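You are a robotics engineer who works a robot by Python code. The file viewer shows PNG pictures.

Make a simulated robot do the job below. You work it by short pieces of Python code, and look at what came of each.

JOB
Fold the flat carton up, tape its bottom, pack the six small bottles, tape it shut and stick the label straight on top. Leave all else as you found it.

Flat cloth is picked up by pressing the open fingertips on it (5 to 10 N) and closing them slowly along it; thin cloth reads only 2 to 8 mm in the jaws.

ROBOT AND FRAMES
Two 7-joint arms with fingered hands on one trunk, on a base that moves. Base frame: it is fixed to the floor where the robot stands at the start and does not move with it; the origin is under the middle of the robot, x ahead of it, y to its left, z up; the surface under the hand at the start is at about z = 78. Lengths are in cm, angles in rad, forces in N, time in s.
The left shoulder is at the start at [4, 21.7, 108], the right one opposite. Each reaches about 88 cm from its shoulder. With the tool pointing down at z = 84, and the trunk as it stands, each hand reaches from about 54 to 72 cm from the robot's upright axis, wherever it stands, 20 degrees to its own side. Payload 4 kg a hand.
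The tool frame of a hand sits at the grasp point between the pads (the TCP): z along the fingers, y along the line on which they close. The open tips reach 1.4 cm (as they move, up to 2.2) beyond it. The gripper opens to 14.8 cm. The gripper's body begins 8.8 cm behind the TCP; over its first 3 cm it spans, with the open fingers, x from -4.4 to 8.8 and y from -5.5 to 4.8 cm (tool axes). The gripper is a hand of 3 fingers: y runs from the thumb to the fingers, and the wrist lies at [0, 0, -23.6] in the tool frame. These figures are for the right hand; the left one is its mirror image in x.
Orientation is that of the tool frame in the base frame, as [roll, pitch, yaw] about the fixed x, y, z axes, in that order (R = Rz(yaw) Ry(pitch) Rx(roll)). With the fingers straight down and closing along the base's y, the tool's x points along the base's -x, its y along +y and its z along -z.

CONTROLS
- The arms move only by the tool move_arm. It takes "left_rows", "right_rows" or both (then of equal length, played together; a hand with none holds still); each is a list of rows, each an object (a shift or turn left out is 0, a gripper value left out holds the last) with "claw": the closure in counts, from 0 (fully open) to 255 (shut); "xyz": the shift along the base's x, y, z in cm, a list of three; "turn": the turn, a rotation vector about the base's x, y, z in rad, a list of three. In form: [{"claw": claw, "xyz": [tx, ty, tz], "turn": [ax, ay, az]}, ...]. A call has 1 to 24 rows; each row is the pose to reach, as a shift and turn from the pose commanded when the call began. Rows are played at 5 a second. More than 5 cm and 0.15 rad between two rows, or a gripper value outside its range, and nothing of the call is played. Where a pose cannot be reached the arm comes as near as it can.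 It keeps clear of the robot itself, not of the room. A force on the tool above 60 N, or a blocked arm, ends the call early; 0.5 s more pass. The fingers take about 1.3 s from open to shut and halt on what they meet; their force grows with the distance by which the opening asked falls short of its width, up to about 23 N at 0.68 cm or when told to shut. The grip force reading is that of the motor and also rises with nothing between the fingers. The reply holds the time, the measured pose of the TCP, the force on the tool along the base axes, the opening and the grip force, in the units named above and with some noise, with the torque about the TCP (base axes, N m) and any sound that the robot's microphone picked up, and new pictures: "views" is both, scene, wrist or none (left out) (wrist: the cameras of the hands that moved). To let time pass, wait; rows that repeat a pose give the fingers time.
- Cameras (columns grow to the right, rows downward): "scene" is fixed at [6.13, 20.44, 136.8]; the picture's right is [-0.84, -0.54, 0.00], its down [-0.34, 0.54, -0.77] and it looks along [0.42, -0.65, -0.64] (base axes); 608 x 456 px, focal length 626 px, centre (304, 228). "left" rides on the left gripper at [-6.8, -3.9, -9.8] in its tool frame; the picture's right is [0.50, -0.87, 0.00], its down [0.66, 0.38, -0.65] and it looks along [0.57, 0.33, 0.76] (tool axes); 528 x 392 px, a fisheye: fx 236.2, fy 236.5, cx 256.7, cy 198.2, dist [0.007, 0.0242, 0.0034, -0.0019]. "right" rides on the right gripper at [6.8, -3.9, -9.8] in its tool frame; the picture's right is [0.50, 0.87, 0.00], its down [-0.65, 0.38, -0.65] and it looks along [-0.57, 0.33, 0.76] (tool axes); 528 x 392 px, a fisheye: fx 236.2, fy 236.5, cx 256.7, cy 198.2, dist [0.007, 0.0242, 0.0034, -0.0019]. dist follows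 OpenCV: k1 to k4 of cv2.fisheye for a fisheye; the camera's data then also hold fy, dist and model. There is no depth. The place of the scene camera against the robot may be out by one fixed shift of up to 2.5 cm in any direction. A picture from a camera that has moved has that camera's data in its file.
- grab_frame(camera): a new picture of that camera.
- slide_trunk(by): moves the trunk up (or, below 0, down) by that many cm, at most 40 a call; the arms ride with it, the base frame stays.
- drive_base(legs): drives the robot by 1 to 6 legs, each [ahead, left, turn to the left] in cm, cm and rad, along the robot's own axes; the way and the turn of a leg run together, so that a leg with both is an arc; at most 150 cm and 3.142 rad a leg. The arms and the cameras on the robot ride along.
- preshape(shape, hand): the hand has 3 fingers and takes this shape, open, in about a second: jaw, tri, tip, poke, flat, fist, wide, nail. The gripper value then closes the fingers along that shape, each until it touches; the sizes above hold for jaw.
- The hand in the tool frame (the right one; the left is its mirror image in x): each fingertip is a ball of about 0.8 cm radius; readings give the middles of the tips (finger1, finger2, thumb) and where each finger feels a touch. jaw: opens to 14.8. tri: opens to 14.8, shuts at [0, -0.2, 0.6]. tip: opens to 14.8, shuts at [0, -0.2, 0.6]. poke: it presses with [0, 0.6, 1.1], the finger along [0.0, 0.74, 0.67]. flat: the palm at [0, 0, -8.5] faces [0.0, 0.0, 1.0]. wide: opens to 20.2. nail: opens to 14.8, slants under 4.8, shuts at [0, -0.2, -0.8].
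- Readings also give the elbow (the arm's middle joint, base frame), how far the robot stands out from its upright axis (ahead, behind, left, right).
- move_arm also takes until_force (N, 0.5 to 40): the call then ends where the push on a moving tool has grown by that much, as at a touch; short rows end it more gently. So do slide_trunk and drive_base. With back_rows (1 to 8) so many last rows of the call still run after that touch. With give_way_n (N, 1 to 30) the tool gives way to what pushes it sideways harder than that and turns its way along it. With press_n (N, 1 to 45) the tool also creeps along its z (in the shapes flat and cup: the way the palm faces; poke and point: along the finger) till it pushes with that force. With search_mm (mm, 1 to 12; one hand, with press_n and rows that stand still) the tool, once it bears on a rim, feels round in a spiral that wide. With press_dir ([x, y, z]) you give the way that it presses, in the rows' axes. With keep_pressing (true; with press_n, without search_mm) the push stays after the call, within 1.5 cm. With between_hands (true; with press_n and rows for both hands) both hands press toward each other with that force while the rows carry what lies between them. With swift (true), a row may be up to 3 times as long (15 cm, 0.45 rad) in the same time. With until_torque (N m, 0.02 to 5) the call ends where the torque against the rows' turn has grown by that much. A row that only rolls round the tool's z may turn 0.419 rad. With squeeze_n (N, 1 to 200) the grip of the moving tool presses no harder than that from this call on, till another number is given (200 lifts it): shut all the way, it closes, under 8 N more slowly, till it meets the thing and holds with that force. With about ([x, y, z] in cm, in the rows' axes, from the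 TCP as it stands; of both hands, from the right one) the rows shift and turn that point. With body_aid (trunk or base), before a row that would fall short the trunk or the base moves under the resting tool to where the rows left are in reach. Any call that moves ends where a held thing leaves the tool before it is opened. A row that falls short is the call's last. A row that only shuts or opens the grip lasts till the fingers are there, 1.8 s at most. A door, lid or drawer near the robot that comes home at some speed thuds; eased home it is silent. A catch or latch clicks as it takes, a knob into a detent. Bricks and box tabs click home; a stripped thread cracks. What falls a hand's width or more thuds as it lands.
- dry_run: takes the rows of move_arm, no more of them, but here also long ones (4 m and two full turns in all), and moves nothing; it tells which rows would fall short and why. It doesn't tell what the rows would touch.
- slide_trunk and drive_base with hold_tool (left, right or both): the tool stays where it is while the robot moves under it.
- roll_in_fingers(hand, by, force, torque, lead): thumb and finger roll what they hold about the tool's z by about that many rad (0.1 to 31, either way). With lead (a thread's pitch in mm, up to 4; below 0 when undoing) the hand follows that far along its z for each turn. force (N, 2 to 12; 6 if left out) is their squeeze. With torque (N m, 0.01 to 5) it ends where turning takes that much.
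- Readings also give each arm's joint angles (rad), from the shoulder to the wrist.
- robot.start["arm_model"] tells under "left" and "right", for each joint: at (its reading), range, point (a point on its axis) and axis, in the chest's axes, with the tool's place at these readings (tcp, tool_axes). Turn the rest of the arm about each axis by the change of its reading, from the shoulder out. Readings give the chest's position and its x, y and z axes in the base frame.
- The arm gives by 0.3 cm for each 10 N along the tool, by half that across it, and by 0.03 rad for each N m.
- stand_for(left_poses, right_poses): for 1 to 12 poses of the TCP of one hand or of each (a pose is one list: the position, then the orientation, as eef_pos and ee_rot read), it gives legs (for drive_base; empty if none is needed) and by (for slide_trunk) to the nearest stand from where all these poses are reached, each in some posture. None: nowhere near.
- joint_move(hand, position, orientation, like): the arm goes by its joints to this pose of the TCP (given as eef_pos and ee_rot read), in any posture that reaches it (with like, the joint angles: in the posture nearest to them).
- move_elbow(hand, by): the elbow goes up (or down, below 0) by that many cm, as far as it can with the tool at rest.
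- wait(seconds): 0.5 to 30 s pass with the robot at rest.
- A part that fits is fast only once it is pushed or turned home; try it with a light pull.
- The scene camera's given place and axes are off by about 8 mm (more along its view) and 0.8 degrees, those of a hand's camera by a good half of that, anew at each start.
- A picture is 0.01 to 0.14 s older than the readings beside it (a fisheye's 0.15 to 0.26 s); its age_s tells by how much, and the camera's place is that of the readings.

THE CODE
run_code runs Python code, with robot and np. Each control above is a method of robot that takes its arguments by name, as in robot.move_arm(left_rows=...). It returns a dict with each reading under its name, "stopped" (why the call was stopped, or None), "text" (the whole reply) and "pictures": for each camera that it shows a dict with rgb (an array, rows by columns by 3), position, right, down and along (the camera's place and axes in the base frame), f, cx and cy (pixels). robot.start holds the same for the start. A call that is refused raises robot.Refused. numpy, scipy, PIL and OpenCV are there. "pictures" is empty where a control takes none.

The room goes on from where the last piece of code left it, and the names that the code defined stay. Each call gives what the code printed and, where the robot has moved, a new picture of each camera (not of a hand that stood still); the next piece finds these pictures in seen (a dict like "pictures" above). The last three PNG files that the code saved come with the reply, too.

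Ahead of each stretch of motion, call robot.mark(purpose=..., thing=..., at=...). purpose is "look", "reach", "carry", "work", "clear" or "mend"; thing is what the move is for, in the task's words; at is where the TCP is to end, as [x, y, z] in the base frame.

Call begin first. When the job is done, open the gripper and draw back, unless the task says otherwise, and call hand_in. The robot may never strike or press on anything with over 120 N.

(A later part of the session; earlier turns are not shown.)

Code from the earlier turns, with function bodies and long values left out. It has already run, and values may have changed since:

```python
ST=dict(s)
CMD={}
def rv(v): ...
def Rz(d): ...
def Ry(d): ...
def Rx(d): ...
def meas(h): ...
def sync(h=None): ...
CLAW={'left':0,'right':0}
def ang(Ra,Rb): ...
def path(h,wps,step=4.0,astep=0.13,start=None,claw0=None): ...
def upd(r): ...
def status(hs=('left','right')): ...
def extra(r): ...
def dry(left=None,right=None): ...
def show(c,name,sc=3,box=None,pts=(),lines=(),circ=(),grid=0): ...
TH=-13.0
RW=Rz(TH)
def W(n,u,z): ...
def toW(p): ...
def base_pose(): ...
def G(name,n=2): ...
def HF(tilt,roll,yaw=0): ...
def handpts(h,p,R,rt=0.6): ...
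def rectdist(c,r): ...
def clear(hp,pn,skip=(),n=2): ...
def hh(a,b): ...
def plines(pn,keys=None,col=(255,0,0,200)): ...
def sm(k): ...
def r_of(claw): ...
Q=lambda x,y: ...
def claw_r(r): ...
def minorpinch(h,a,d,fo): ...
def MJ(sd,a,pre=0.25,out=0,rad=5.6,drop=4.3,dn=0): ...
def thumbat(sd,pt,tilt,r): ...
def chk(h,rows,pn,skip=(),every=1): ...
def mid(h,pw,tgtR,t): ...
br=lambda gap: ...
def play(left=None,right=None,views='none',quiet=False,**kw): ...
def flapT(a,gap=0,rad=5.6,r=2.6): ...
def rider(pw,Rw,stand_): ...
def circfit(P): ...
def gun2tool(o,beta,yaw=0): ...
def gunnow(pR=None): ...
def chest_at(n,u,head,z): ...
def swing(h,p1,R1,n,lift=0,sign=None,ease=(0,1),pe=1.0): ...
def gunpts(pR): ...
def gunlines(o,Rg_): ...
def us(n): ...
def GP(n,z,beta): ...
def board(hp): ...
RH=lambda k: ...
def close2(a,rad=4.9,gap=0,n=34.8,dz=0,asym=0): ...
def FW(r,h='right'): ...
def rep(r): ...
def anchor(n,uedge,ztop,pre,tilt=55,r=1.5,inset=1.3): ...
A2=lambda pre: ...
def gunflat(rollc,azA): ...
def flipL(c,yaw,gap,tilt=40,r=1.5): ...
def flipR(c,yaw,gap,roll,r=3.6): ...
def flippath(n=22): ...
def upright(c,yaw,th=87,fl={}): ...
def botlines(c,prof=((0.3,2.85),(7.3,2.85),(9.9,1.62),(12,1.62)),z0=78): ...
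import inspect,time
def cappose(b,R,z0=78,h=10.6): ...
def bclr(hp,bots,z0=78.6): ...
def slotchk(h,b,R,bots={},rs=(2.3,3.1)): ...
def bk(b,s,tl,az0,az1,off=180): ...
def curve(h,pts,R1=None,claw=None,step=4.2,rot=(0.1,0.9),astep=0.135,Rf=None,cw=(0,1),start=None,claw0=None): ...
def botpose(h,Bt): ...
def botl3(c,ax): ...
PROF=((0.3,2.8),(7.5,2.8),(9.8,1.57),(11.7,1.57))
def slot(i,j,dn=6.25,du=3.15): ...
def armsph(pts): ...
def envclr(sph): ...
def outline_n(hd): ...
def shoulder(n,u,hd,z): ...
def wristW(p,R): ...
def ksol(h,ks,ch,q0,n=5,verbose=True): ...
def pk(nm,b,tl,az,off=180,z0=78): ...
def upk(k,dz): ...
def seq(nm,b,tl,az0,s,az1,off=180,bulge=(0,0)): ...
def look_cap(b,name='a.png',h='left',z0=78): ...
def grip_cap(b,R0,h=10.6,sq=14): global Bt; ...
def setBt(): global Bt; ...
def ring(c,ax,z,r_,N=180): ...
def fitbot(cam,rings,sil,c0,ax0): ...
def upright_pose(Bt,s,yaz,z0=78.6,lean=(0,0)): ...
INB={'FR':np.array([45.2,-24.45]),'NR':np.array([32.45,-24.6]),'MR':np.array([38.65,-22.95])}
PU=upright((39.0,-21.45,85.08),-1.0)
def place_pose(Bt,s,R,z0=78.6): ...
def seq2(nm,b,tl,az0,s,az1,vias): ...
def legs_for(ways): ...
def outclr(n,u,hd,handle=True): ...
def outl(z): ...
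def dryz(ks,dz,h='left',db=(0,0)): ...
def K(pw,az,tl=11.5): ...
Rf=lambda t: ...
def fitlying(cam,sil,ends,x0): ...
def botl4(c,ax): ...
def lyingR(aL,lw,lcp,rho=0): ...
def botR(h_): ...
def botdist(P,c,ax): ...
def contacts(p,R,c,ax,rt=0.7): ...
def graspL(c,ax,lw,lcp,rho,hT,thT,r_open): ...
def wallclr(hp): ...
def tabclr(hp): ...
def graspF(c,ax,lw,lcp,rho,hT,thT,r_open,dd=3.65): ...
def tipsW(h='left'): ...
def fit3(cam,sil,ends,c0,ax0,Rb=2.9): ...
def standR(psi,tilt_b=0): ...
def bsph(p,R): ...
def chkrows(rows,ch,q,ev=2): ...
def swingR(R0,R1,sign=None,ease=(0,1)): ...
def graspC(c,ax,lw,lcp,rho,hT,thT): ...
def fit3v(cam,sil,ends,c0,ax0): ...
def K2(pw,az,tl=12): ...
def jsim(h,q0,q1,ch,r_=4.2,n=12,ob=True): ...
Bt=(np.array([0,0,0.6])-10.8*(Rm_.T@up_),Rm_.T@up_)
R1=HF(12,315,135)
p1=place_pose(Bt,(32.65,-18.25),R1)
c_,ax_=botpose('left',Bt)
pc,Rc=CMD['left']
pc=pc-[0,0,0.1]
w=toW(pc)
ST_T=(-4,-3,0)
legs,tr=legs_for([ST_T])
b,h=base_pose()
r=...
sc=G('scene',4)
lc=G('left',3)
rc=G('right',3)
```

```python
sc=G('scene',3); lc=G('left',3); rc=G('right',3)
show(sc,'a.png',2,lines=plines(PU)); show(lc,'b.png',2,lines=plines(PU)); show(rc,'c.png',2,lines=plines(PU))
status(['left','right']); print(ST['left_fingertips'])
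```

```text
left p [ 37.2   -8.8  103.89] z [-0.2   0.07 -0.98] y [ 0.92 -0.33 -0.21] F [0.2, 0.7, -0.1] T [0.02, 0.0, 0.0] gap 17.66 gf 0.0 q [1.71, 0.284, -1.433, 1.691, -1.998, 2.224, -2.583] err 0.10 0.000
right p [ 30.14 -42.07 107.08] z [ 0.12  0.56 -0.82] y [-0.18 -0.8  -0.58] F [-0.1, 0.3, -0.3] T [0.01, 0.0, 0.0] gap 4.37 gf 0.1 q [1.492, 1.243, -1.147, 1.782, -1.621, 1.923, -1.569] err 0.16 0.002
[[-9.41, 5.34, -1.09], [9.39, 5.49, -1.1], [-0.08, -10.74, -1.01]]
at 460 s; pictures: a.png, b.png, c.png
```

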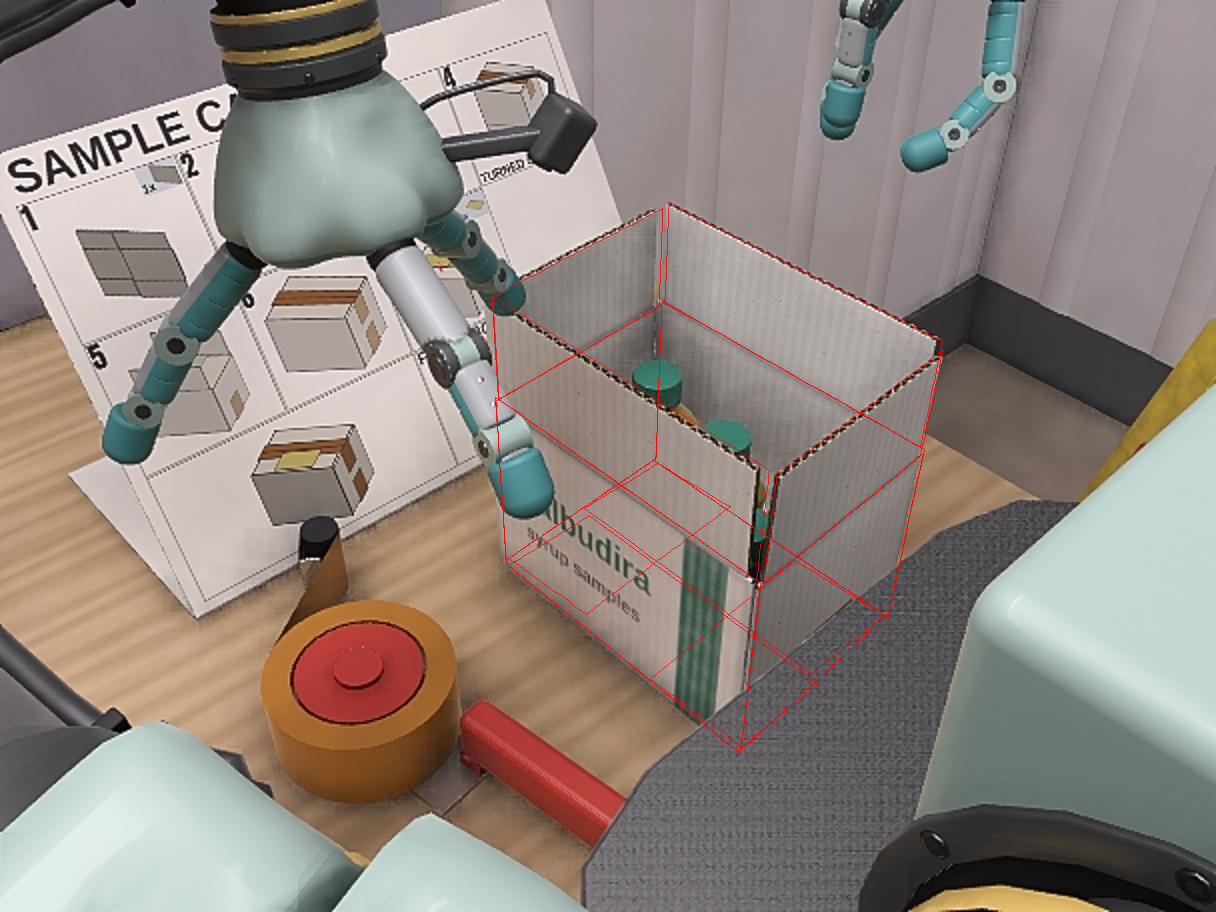

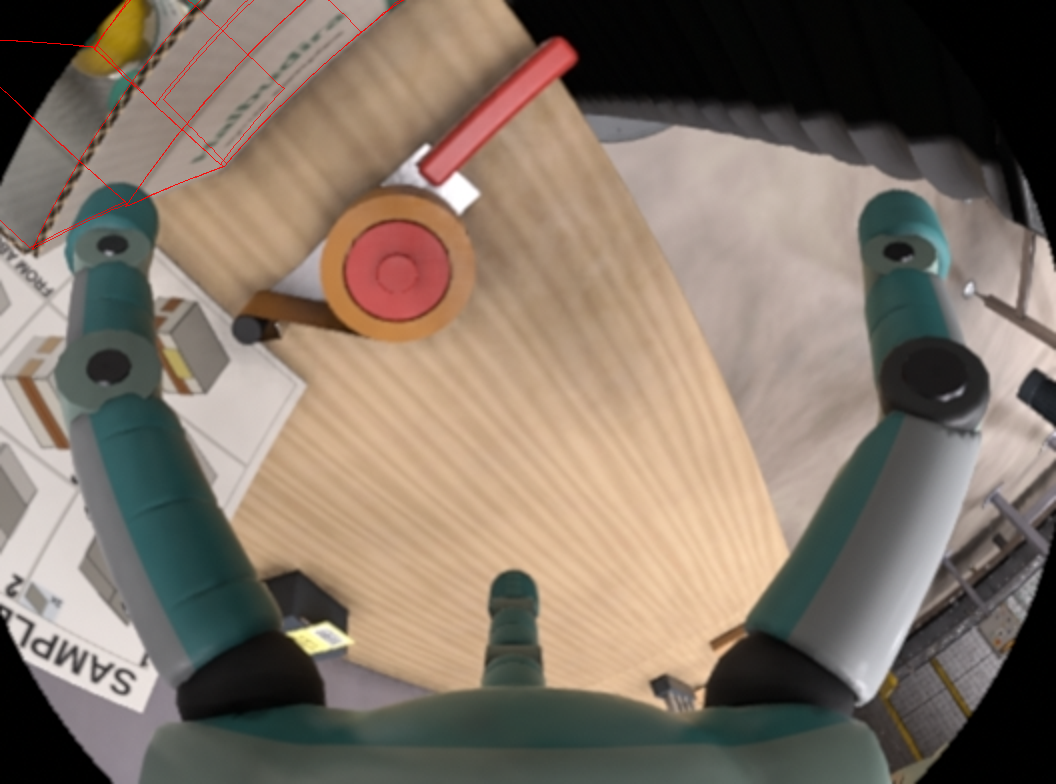

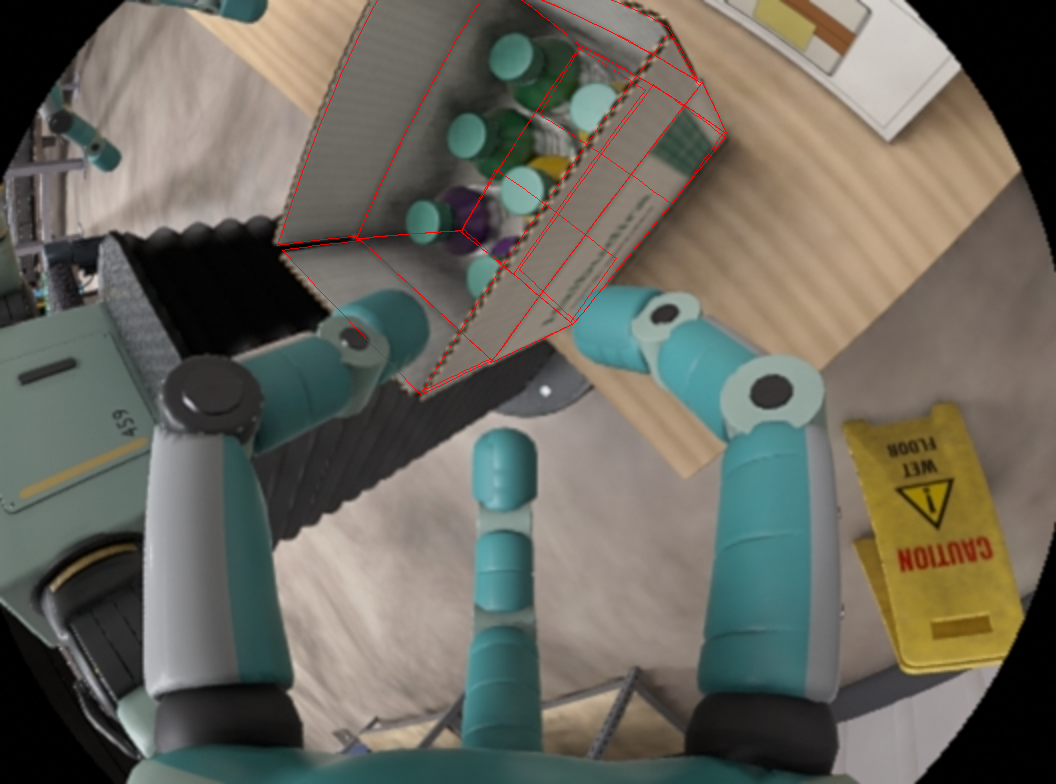

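```python
CC=np.array([39.05,-21.35,91.7]); CY=-1.0
def CW(n,u,z): return CC+Rz(CY)@np.array([n,u,z],float)
def toC(p): return Rz(-CY)@(np.asarray(p)-CC)
def PUf(fl): return upright((CC[0],CC[1],85.08),CY,fl=fl)
pn=PUf({})
for k,v in pn.items(): print(k,[toC(x).round(2).tolist() for x in v])
def zt_w(r): return min(0.6,-9+np.sqrt(10.62**2-(r-3.7)**2))
def claw_w(r): return 255*(1-(r-0.8)/10.0)
def wpts(p,R,r,zt=None):
    zt=zt_w(r) if zt is None else zt
    if r<=8.2: return handpts('left',p+R[:,2]*0,R,r)
    a=np.arctan2(r-3.7,zt+9)-np.arctan2(4.5,9.6); out=[]
    base=[(3.7,-9.0,1.1),(6.4,-4.9,1.1),(7.5,-2.0,0.95),(8.2,0.6,0.95)]
    ch_=[(3.7+(x-3.7)*np.cos(a)+(z+9)*np.sin(a),-9-(x-3.7)*np.sin(a)+(z+9)*np.cos(a),rr) for x,z,rr in base]
    for az,nm in ((30,'fa'),(150,'fb'),(-90,'th')):
        e=np.array([np.cos(np.radians(az)),np.sin(np.radians(az)),0])
        for i in range(3):
            for s_ in np.linspace(0,1,4)[(1 if i else 0):]:
                q=np.array(ch_[i])*(1-s_)+np.array(ch_[i+1])*s_
                out.append((toW(p+R@(e*q[0]+[0,0,q[1]])),q[2],nm+str(i)))
    return out+[x for x in handpts('left',p,R,8.2) if x[2] in('palm','body','cam')]
def wpose(th,fb,lean,zt=None):
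    th=np.array(th,float); fb=np.array(fb,float); d=fb-th; r=min(np.linalg.norm(d)/np.sqrt(3),10.8)
    pitch=np.degrees(np.arctan2(d[2],np.hypot(d[0],d[1]))); yaw=np.degrees(np.arctan2(d[1],d[0]))
    R=RW@Rz(CY+yaw)@Ry(-pitch)@Rx(-lean)@RW.T@HF(0,30)
    z=zt_w(r) if zt is None else zt
    return (W(*CW(*th))-R@np.array([0,-r,z]),R,claw_w(r)),r
def wtips(ps,r,zt=None):
    z=zt_w(r) if zt is None else zt
    return [toC(toW(ps[0]+ps[1]@np.array(t))).round(2) for t in ((0,-r,z),(-0.866*r,r/2,z),(0.866*r,r/2,z))]
def minor_angle(tip,sg):
    x=10.35+sg*tip[0]*1.0 if sg>0 else 10.35-tip[0]; d=np.hypot(x,tip[2]); return np.degrees(np.arctan2(x,tip[2])+np.arcsin(1.08/d)),d
for th,fb,lean in [((-12.3,2,5.8),(6.1,2,9.2),5),((-9.3,2,5.9),(9.1,2,9.2),5),((-6.4,2,5.0),(11.9,2,8.9),5),((-6.3,2,4.4),(12.3,2,5.8),5),((-5.6,2,4.0),(8.3,2,5.6),5),((-5,2,2.8),(5.4,2,3.2),10),((-4.5,1.7,1.05),(4.5,1.7,1.05),15)]:
    ps,r=wpose(th,fb,lean); t=wtips(ps,r); aN,dN=minor_angle(t[0],1); aF,dF=minor_angle(t[1],-1)
    hp=wpts(ps[0],ps[1],r)
    print('r %.1f'%r,t,'N %.0f (%.1f) F %.0f (%.1f)'%(aN,dN,aF,dF),clear(hp,{k:pn[k] for k in('tT','tG','T')},n=3),'wrist',wristW(ps[0],ps[1]).round(0))
print(ST['chest position'],toW(np.array(ST['left_elbow'])),toW(np.array(ST['right_elbow'])))
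```

```text
G [[10.91, -7.39, -13.55], [-10.14, -7.39, -13.55], [-10.14, -7.39, 0.3], [10.91, -7.39, 0.3]]
bG [[10.64, -7.39, -13.55], [-9.87, -7.39, -13.55], [-9.87, -0.14, -13.55], [10.64, -0.14, -13.55]]
tG [[10.64, -7.39, 0.3], [-9.87, -7.39, 0.3], [-9.87, -7.39, 7.55], [10.64, -7.39, 7.55]]
R [[-10.14, -7.39, -13.25], [-10.91, 7.39, -13.25], [-10.91, 7.39, 0.0], [-10.14, -7.39, 0.0]]
bR [[-10.15, -7.12, -13.25], [-10.9, 7.12, -13.25], [-3.66, 7.5, -13.25], [-2.91, -6.74, -13.25]]
tR [[-10.15, -7.12, 0.0], [-10.9, 7.12, 0.0], [-10.9, 7.12, 7.25], [-10.15, -7.12, 7.25]]
T [[-10.91, 7.39, -13.55], [10.14, 7.39, -13.55], [10.14, 7.39, 0.3], [-10.91, 7.39, 0.3]]
bT [[-10.64, 7.39, -13.55], [9.87, 7.39, -13.55], [9.87, 0.14, -13.55], [-10.64, 0.14, -13.55]]
tT [[-10.64, 7.39, 0.3], [9.87, 7.39, 0.3], [9.87, 7.39, 7.55], [-10.64, 7.39, 7.55]]
L [[10.14, 7.39, -13.25], [10.91, -7.39, -13.25], [10.91, -7.39, 0.0], [10.14, 7.39, 0.0]]
bL [[10.15, 7.12, -13.25], [10.9, -7.12, -13.25], [3.66, -7.5, -13.25], [2.91, 6.74, -13.25]]
tL [[10.15, 7.12, 0.0], [10.9, -7.12, 0.0], [10.9, -7.12, 7.25], [10.15, 7.12, 7.25]]
r 10.8 [array([-12.3,   2. ,   5.8]), array([6.09, 2.  , 9.2 ]), array([-2.85, 18.14,  6.11])] N -8 (6.1) F 31 (10.1) [(3.2, 'th1', 'tT'), (6.7, 'th2', 'T'), (8.4, 'fb2', 'tG')] wrist [ 32. -12. 121.]
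r 10.8 [array([-9.3,  2. ,  5.9]), array([9.1, 2. , 9.2]), array([ 0.15, 18.13,  6.16])] N 20 (6.0) F 14 (9.3) [(3.3, 'th1', 'tT'), (6.7, 'th2', 'T'), (8.3, 'th2', 'tG')] wrist [ 35. -12. 121.]
r 10.8 [array([-6.4,  2. ,  5. ]), array([11.9,  2. ,  8.9]), array([ 3.04, 18.14,  5.57])] N 48 (6.4) F -3 (9.0) [(2.9, 'th0', 'tT'), (6.1, 'th2', 'T'), (8.3, 'th2', 'tG')] wrist [ 37. -12. 120.]
r 10.8 [array([-6.3,  2. ,  4.4]), array([12.3,  2. ,  5.8]), array([ 3.11, 18.09,  3.7 ])] N 53 (6.0) F -8 (6.1) [(2.5, 'th0', 'tT'), (5.7, 'th2', 'T'), (8.2, 'cam', 'tG')] wrist [ 41. -12. 119.]
r 8.1 [array([-5.6,  2. ,  4. ]), array([8.3, 2. , 5.6]), array([ 1.47, 14.07,  3.75])] N 60 (6.2) F 31 (6.0) [(3.2, 'th1', 'tT'), (5.4, 'th2', 'T'), (8.3, 'fb2', 'tG')] wrist [ 38. -13. 120.]
r 6.0 [array([-5. ,  2. ,  2.8]), array([5.4, 2. , 3.2]), array([ 0.26, 10.88,  1.44])] N 73 (6.0) F 68 (5.9) [(2.4, 'fa2', 'tT'), (2.6, 'fa2', 'T'), (7.4, 'cam', 'tG')] wrist [ 39. -12. 118.]
r 5.2 [array([-4.5 ,  1.7 ,  1.05]), array([4.5 , 1.7 , 1.05]), array([ 0.  ,  9.23, -0.97])] N 90 (5.9) F 90 (5.9) [(0.7, 'fa2', 'T'), (1.1, 'body', 'tT'), (6.6, 'cam', 'tG')] wrist [ 39. -11. 115.]
[-3.73, -2.4, 116.94] [ 36.16  26.05 122.46] [ 14.56 -58.08 117.11]
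at 460 s; pictures: none, as the robot has not moved
```

```python
def majdir(sd,a):
    sg=1 if sd=='T' else -1; A=np.radians(a)
    return np.array([0,sg*7.39,0.3]),np.array([0,-sg*np.sin(A),np.cos(A)]),np.array([0,sg*np.cos(A),np.sin(A)])
def rmajor(a,gap=0,n=6.0,rad=5.2,t=48,r=1.3):
    h,e,nr=majdir('G',a); R=Rz(CY)@HF(90-t,270,90); rect=PUf({'tG':-a})['tG']
    c=h+e*rad+[n,0,0]; off=2.5
    for i in range(6):
        p=W(*CW(*(c+nr*off)))-R[:,2]*0.6
        d=min(rectdist(x,rect)-rr-0.13 for x,rr,nm in handpts('right',p,R,r)); off-=d-gap
    return (W(*CW(*(c+nr*off)))-R[:,2]*0.6,R,claw_r(r))
KA=[((-13.4,2,6.2),(4.9,2,10.0),5),((-9.6,2,5.9),(8.8,2,9.4),5),((-7.4,2,5.3),(10.9,2,9.3),5),((-6.0,2,4.3),(12.1,2,9.0),5),((-5.6,2,3.8),(12.9,2,7.0),5),((-5.6,2,3.8),(13.05,2,5.6),5)]
PA=[wpose(*k)[0][:2]+(0,) for k in KA]
p0=CMD['left'][0]
l1_=curve('left',[p0+(PA[0][0]-p0)*0.6+W(-0.6,0,2.0),PA[0][0]],R1=PA[0][1],claw=0,step=3.0,rot=(0,0.9))
l2_=path('left',[k+(2,) for k in PA[1:]],step=1.3,astep=0.06,start=PA[0][:2],claw0=0)
rp=rmajor(0,gap=1.2)
r1_=curve('right',[(CMD['right'][0]+rp[0])/2+W(0,-1.0,1.0),rp[0]],R1=rp[1],claw=rp[2],step=1.6,rot=(0,1))
print(len(l1_),len(l2_),len(r1_))
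pn=PUf({})
for i,ps in enumerate(l1_):
    hp=wpts(ps[0],ps[1],10.8); q=r1_[min(i,len(r1_)-1)]; hr=handpts('right',q[0],q[1],r_of(q[2]))
    print(i,wtips(ps,10.8)[:2],clear(hp,pn),clear(hr,pn,n=1),hh(hp,hr))
for ps in l2_:
    hp=wpts(ps[0],ps[1],10.8); t=wtips(ps,10.8)
    print(t[:2],'N %.0f %.1f'%minor_angle(t[0]+[0.28,0,0],1),clear(hp,{k:pn[k] for k in('tT','tG','tL')}),hh(hp,hr),envclr(hp))
dry(left=l1_+l2_,right=r1_)
ps,r=wpose((-4.5,1.7,1.05),(4.5,1.7,1.05),15); hp=wpts(ps[0],ps[1],r)
for a in (0,20,45,70,90):
    q=rmajor(a); hr=handpts('right',q[0],q[1],1.3); print(a,toC(toW(q[0])).round(2),hh(hp,hr),clear(hp,{'tG':PUf({'tG':-a})['tG']}),envclr(hr))
```

```text
7 11 8
0 [array([-12.49,  19.05,  14.81]), array([ 3.51,  9.66, 12.5 ])] [(4.4, 'fb2', 'tT'), (7.7, 'fb2', 'tL')] [(7.3, 'fa2', 'tG')] (18.5, 'fb2', 'th2')
1 [array([-13.22,  15.89,  13.89]), array([ 3.75,  8.1 , 12.71])] [(4.1, 'fb2', 'tT'), (7.4, 'fb2', 'tL')] [(6.4, 'th2', 'tG')] (17.0, 'fb2', 'th2')
2 [array([-13.71,  12.71,  12.8 ]), array([ 3.99,  6.64, 12.79])] [(4.2, 'fb2', 'tT'), (7.2, 'fb2', 'tL')] [(5.4, 'th2', 'tG')] (15.5, 'fb2', 'th2')
3 [array([-13.91,   9.54,  11.6 ]), array([ 4.27,  5.25, 12.77])] [(4.5, 'fb2', 'tT'), (4.7, 'th2', 'tR')] [(4.3, 'th2', 'tG')] (14.1, 'fb2', 'th2')
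4 [array([-13.84,   6.55,   9.98]), array([ 4.56,  4.11, 12.3 ])] [(2.9, 'th2', 'tR'), (3.0, 'th2', 'tT')] [(3.2, 'th2', 'tG')] (12.9, 'fb2', 'th2')
5 [array([-13.54,   3.85,   8.  ]), array([ 4.83,  3.28, 11.46])] [(1.8, 'th2', 'tR'), (3.2, 'th2', 'tT')] [(2.3, 'th2', 'tG')] (11.9, 'fb2', 'th2')
6 [array([-13.41,   2.  ,   6.21]), array([ 4.91,  2.  , 10.01])] [(1.2, 'th2', 'tR'), (3.6, 'th1', 'tT')] [(1.6, 'th2', 'tG')] (10.4, 'fb2', 'th1')
[array([-12.14,   2.  ,   6.1 ]), array([6.2 , 2.  , 9.81])] N -4 6.3 [(3.4, 'th1', 'tT'), (3.8, 'fb2', 'tL')] (10.3, 'fb2', 'th2') (22.2, 'fb2', 'board')
[array([-10.87,   2.  ,   6.  ]), array([7.49, 2.  , 9.6 ])] N 8 6.0 [(2.7, 'fb2', 'tL'), (3.3, 'th1', 'tT')] (10.5, 'fb2', 'th2') (21.0, 'fb2', 'board')
[array([-9.6,  2. ,  5.9]), array([8.78, 2.  , 9.4 ])] N 20 6.0 [(1.6, 'fb2', 'tL'), (3.3, 'th1', 'tT')] (10.7, 'fb2', 'th2') (19.7, 'fb2', 'board')
[array([-8.5,  2. ,  5.6]), array([9.83, 2.  , 9.35])] N 31 6.0 [(1.1, 'fb2', 'tL'), (3.1, 'th1', 'tT')] (10.2, 'cam', 'th0') (18.8, 'fb2', 'board')
[array([-7.4,  2. ,  5.3]), array([10.87,  2.  ,  9.29])] N 41 6.2 [(1.0, 'fb2', 'tL'), (3.0, 'th1', 'tT')] (9.7, 'cam', 'th0') (17.9, 'fb2', 'board')
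[array([-6.7,  2. ,  4.8]), array([11.49,  2.  ,  9.15])] N 49 6.2 [(1.1, 'fb2', 'tL'), (2.8, 'th0', 'tT')] (9.4, 'cam', 'th0') (17.2, 'fb2', 'board')
[array([-6. ,  2. ,  4.3]), array([12.1,  2. ,  9. ])] N 57 6.3 [(1.3, 'fb2', 'tL'), (2.6, 'th0', 'tT')] (9.1, 'cam', 'th0') (16.6, 'fb2', 'board')
[array([-5.81,  2.  ,  4.05]), array([12.47,  2.  ,  8.  ])] N 60 6.3 [(0.9, 'fb2', 'tL'), (2.4, 'th0', 'tT')] (8.8, 'cam', 'th0') (15.8, 'fb2', 'board')
[array([-5.6,  2. ,  3.8]), array([12.83,  2.  ,  6.99])] N 63 6.3 [(0.6, 'fb2', 'tL'), (2.3, 'th0', 'tT')] (8.5, 'cam', 'th0') (15.0, 'fb2', 'board')
[array([-5.61,  2.  ,  3.8 ]), array([12.93,  2.  ,  6.29])] N 63 6.3 [(0.4, 'fb1', 'tL'), (2.2, 'th0', 'tT')] (8.3, 'cam', 'th0') (14.6, 'fb2', 'board')
[array([-5.6,  2. ,  3.8]), array([13.02,  2.  ,  5.6 ])] N 63 6.3 [(0.2, 'fb1', 'tL'), (2.1, 'th0', 'tT')] (8.2, 'cam', 'th0') (14.2, 'fb2', 'board')
every row is in reach
left fingertips at the last pose, as now bent (base frame): [[46.6, -30.9, 97.4], [41.5, -12.8, 95.0], [28.3, -26.3, 95.6]]
right fingertips at the last pose, as now bent (base frame): [[38.8, -43.0, 96.1], [33.7, -41.8, 96.1], [37.1, -39.1, 99.1]]
0 [ 6.   -9.84  5.95] (7.3, 'cam', 'th0') [(6.6, 'cam', 'tG')] (17.9, 'fa0', 'board')
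20 [ 6.   -7.6   6.21] (5.6, 'cam', 'th0') [(5.3, 'cam', 'tG')] (18.0, 'fa0', 'board')
45 [ 6.   -4.93  5.24] (4.2, 'cam', 'th0') [(3.6, 'fb1', 'tG')] (17.5, 'fa0', 'board')
70 [ 6.   -3.36  3.77] (2.4, 'fb1', 'th2') [(1.4, 'fb2', 'tG')] (16.8, 'fa0', 'board')
90 [ 6.   -2.59  2.27] (1.5, 'fb2', 'th2') [(0.9, 'fb2', 'tG')] (16.0, 'fa0', 'board')
at 460 s; pictures: scene
```

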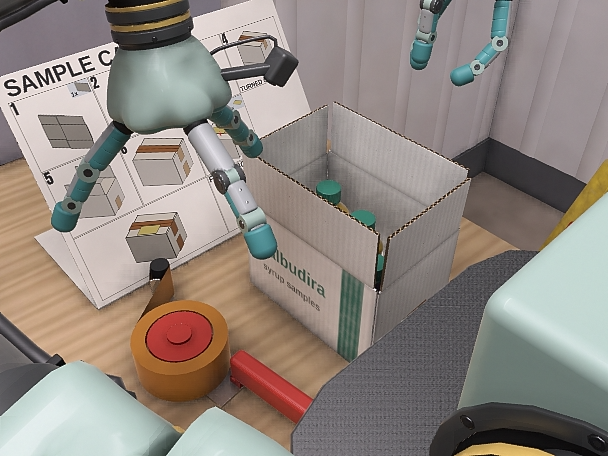

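```python
robot.mark(purpose='reach',thing='short top flaps of the carton',at=[float(x) for x in PA[0][0]])
r=play(left=l1_,right=r1_,squeeze_n=200)
robot.mark(purpose='work',thing='short top flaps of the carton',at=[float(x) for x in PA[3][0]])
r=play(left=l2_[:7])
print([toC(t).round(2) for t in tipsW('left')])
sc=G('scene',2); lc=G('left',2); rc=G('right',2)
pn=PUf({'tR':-57})
show(sc,'a.png',2,lines=plines(pn,['tR','tL','tG','tT'])); show(lc,'b.png',2,lines=plines(pn,['tR','tL','tG','tT'])); show(rc,'c.png',2,lines=plines(pn,['tR','tL','tG','tT']))
```

```text
> left joints allow a turn about the tool's z of: [1.745, -4.712]
   > right joints allow a turn about the tool's z of: [4.538, -1.222]
left p [ 31.14 -21.76  98.25] z [ 0.17 -0.13 -0.98] y [0.95 0.28 0.13] F [0.9, 0.1, 0.3] T [0.02, 0.01, 0.0] gap 20.16 gf 0.1 q [1.562, -0.021, -1.405, 1.904, -2.48, 2.119, -1.477] err 0.20 0.003
right p [ 36.23 -41.57  97.52] z [ 0.16  0.65 -0.74] y [-0.18 -0.72 -0.67] F [0.1, -0.9, -0.3] T [-0.01, 0.0, 0.02] gap 1.19 gf 2.3 q [1.251, 1.138, -1.152, 1.604, -1.534, 1.649, -1.646] err 0.28 0.003
   > left_touch: [-, -, [-0.16, -10.68, -0.79]]
   > left joints allow a turn about the tool's z of: [1.571, -4.887]
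left p [ 38.24 -23.51  96.85] z [ 0.21 -0.15 -0.97] y [0.95 0.27 0.17] F [-3.1, 0.2, 0.1] T [-0.02, 0.19, -0.18] gap 20.16 gf 0.1 q [1.541, 0.009, -1.44, 1.707, -2.499, 1.997, -1.646] err 0.19 0.014
[array([12.15,  1.66,  9.12]), array([ 3.43, 18.15,  5.32]), array([-6.32,  1.88,  4.72])]
at 464 s; pictures: scene, right, left, a.png, b.png, c.png
```

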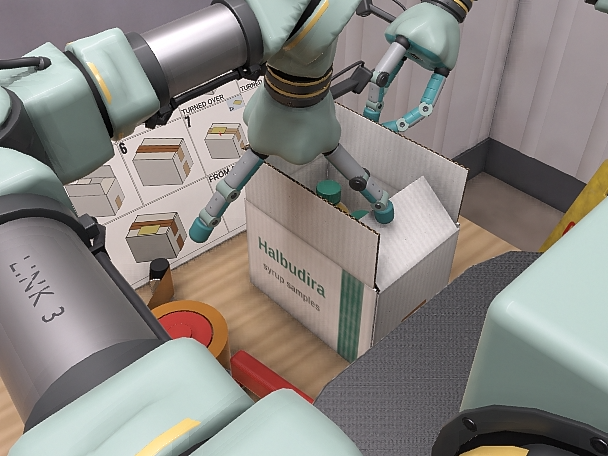

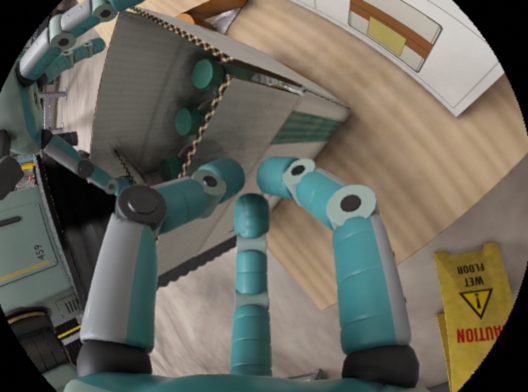

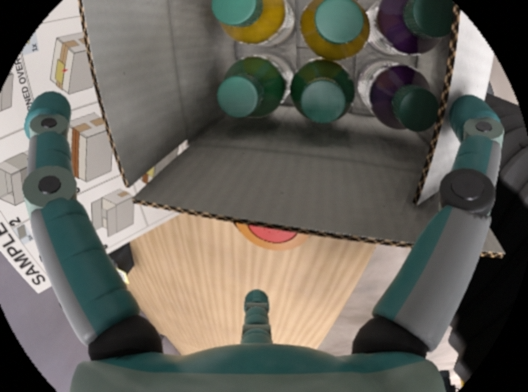

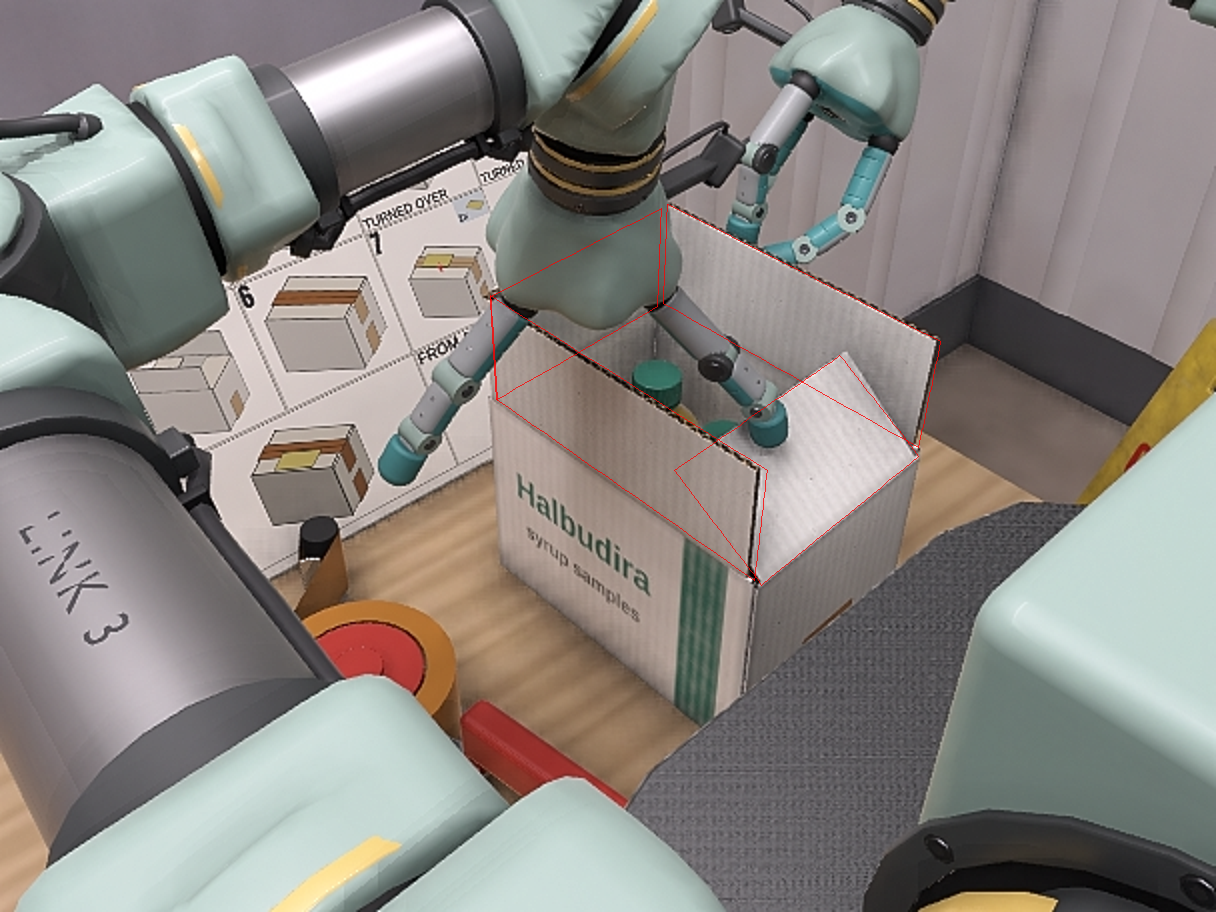

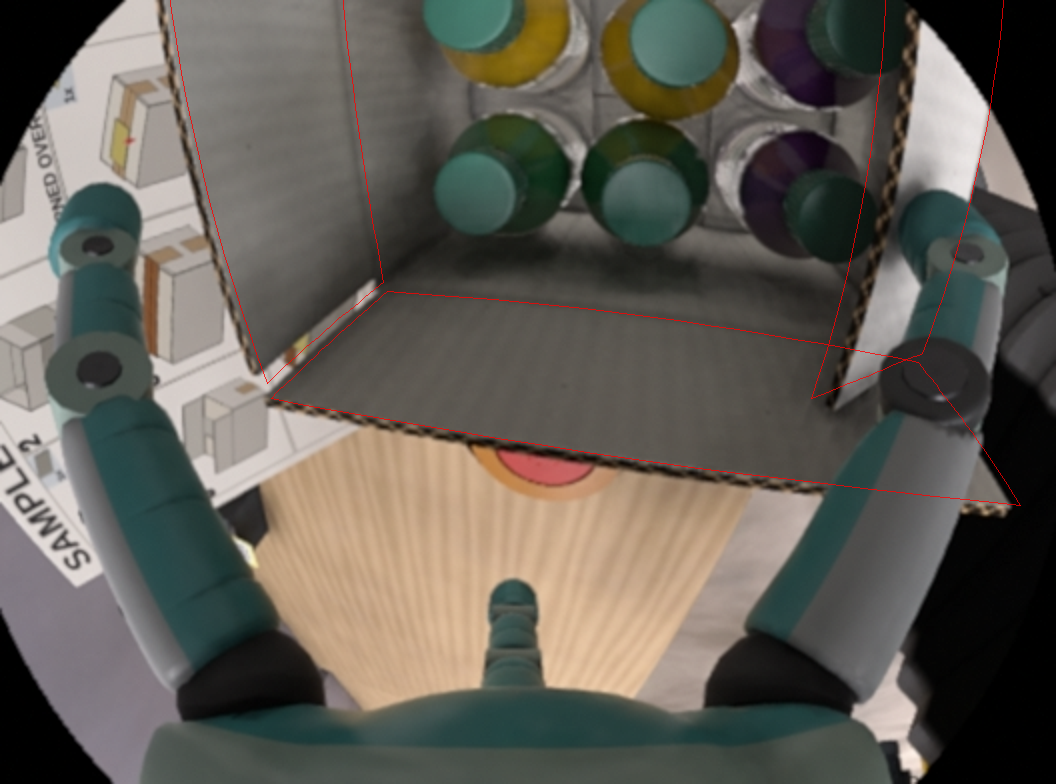

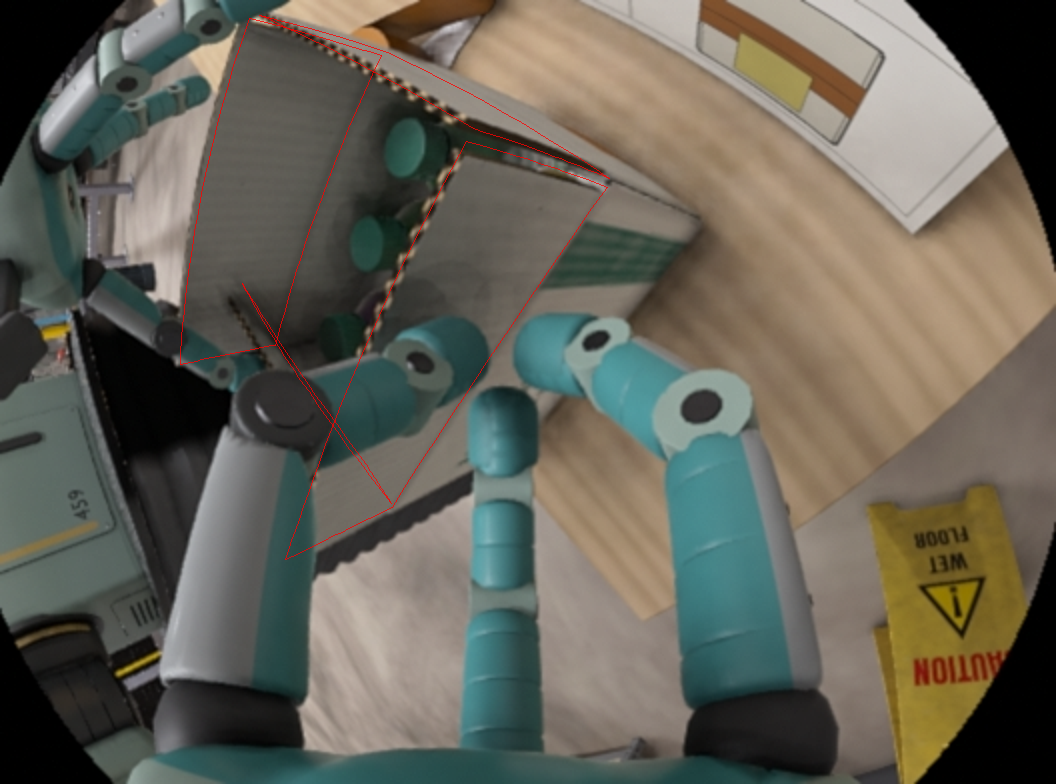

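```python
PB=wpose((-5.5,2,3.6),(9.4,2,5.6),6); print(PB[1])
l3_=l2_[7:]+path('left',[PB[0]+(4,)],start=l2_[-1][:2],claw0=0)
r=play(left=l3_)
print(CLAW['left'],ST['left_fingertips'],[toC(t).round(2) for t in tipsW('left')])
lc=G('left',2); pn=PUf({'tR':-62,'tL':-20})
show(lc,'b.png',2,lines=plines(pn,['tR','tL','tG','tT']))
```

```text
8.679669732580075
   > left_touch: [[-8.6, 4.65, -1.12], -, [-0.12, -8.85, 0.62]]
   > left joints allow a turn about the tool's z of: [1.571, -4.887]
left p [ 36.82 -23.95  96.37] z [ 0.09 -0.14 -0.99] y [0.96 0.27 0.05] F [0.4, 0.7, 2.6] T [-0.05, 0.25, -0.05] gap 17.39 gf 5.0 q [1.517, -0.005, -1.408, 1.646, -2.407, 1.995, -1.672] err 0.21 0.011
54.06842181920807 [[-9.05, 5.31, -0.9], [7.49, 4.33, 0.22], [0.01, -9.09, 0.11]] [array([10.98,  1.28,  7.25]), array([ 2.25, 14.91,  3.51]), array([-5.76,  1.81,  4.08])]
at 467 s; pictures: scene, left, b.png
```

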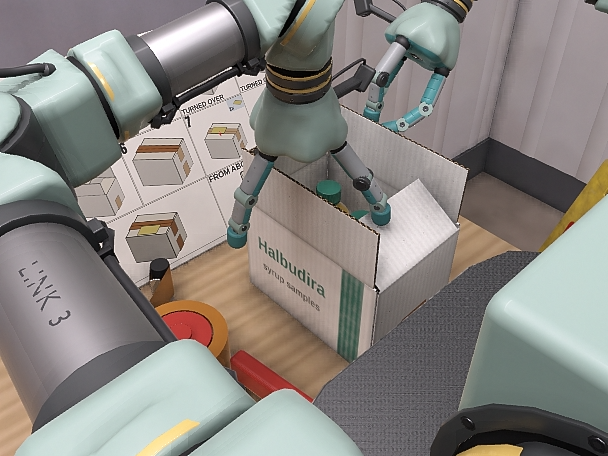

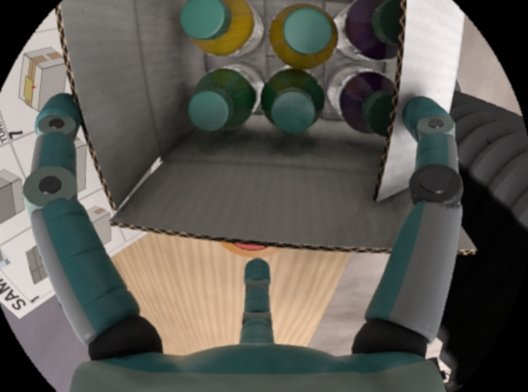

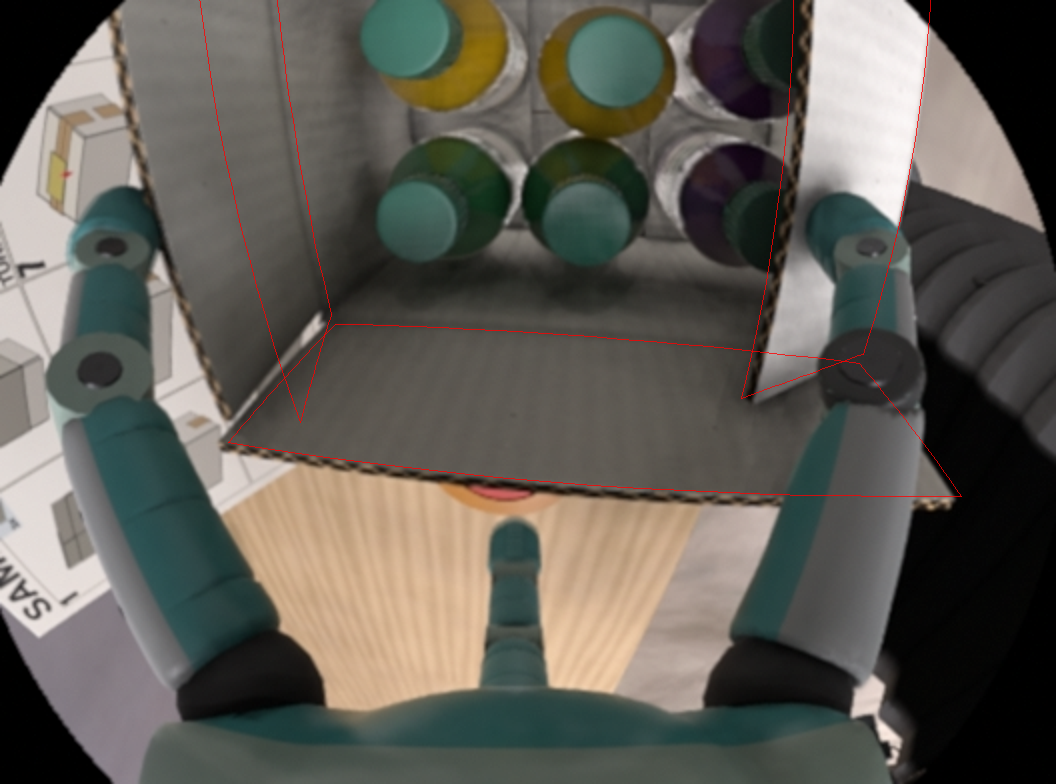

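```python
def wpose2(th,fb,lean,tth,tfb):
    """pose that puts the thumb (tool point tth) at th, with the tool point tfb toward fb"""
    th=np.array(th,float); d=np.array(fb,float)-th; e=d/np.linalg.norm(d)
    R0=RW@Rz(CY)@Rx(-lean)@RW.T@HF(0,30); v=R0@(np.array(tfb)-tth); v/=np.linalg.norm(v); w=RW@Rz(CY)@e
    ax=np.cross(v,w); R=rv(ax/np.linalg.norm(ax)*np.arcsin(np.linalg.norm(ax)))@R0
    return W(*CW(*th))-R@np.array(tth),R
tf=ST['left_fingertips']
P1=wpose2((-6.5,2,3.9),(10.4,2,5.0),6,tf[2],tf[0])
print(toC(toW(P1[0])),toC(toW(CMD['left'][0])),np.degrees(ang(P1[1],CMD['left'][1])),[toC(toW(P1[0]+P1[1]@np.array(t))).round(2) for t in tf])
print(clear(wpts(P1[0],P1[1],8.7),{k:pn[k] for k in('tT','tG','T')},n=3))
r=play(left=path('left',[P1+(claw_w(8.3),4)]))
print(CLAW['left'],ST['left_fingertips'],[toC(t).round(2) for t in tipsW('left')])
lc=G('left',2); pn=PUf({'tR':-62,'tL':-25})
show(lc,'b.png',2,lines=plines(pn,['tR','tL','tG','tT']))
```

```text
[1.23 6.77 3.54] [1.96 6.36 4.53] 7.742328648509113 [array([10.51,  2.  ,  5.01]), array([ 0.97, 15.34,  2.4 ]), array([-6.5,  2. ,  3.9])]
[(2.2, 'fb0', 'tT'), (4.7, 'fb2', 'T'), (8.1, 'cam', 'tG')]
   > left_touch: [[-7.49, 4.0, 0.23], -, [-0.09, -6.94, 1.45]]
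   > left joints allow a turn about the tool's z of: [1.396, -5.061]
left p [ 36.34 -23.58  95.59] z [-0.02 -0.12 -0.99] y [ 0.95  0.3  -0.05] F [0.3, -3.3, 6.4] T [-0.34, -0.09, 0.03] gap 15.08 gf 8.5 q [1.487, 0.002, -1.384, 1.587, -2.332, 2.002, -1.7] err 0.51 0.019
63.74999999999997 [[-7.76, 4.55, -0.03], [4.88, 2.84, 1.17], [0.0, -7.28, 0.94]] [array([9.5 , 2.42, 4.55]), array([ 1.41, 12.04,  2.04]), array([-4.63,  2.65,  3.34])]
at 468 s; pictures: scene, left, b.png
```

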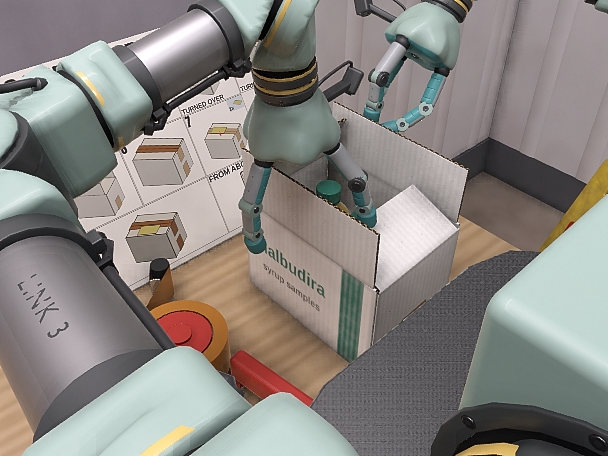

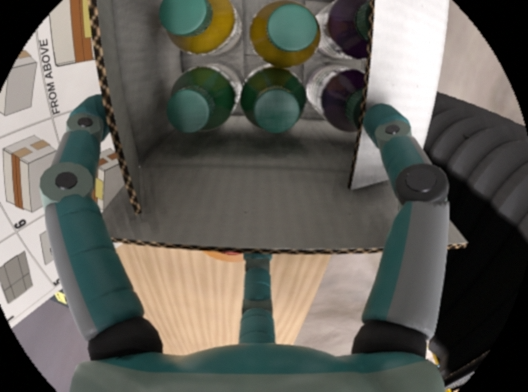

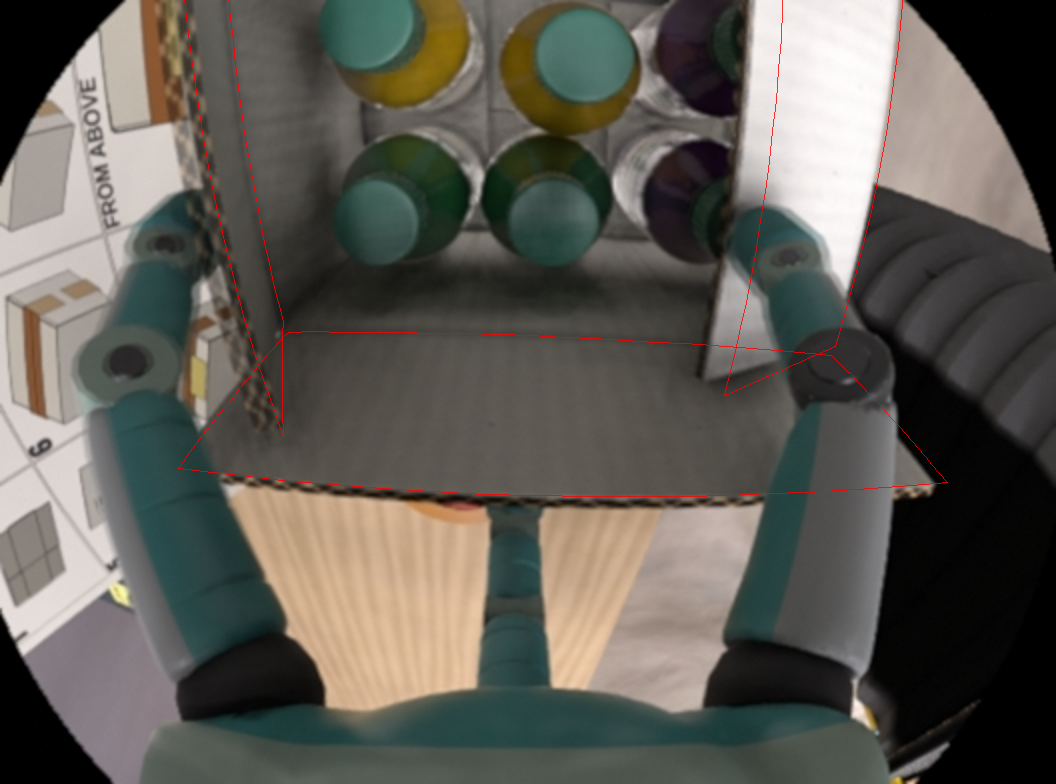

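```python
g=robot.grab_frame(camera='left'); print(g['text']); print([k for k in g.keys()])
lc=G('left',2); sc=G('scene',2); rc=G('right',2); pn=PUf({'tR':-68,'tL':-25})
show(lc,'b.png',2,lines=plines(pn,['tR','tL','tG','tT'])); show(sc,'a.png',3,box=(200,60,520,360),lines=plines(pn,['tR','tL','tG','tT'])); show(rc,'c.png',2,lines=plines(pn,['tR','tL','tG','tT']))
```

```text
taken
['stopped', 'text', 'taken', 'pictures']
at 469 s; pictures: b.png, a.png, c.png
```

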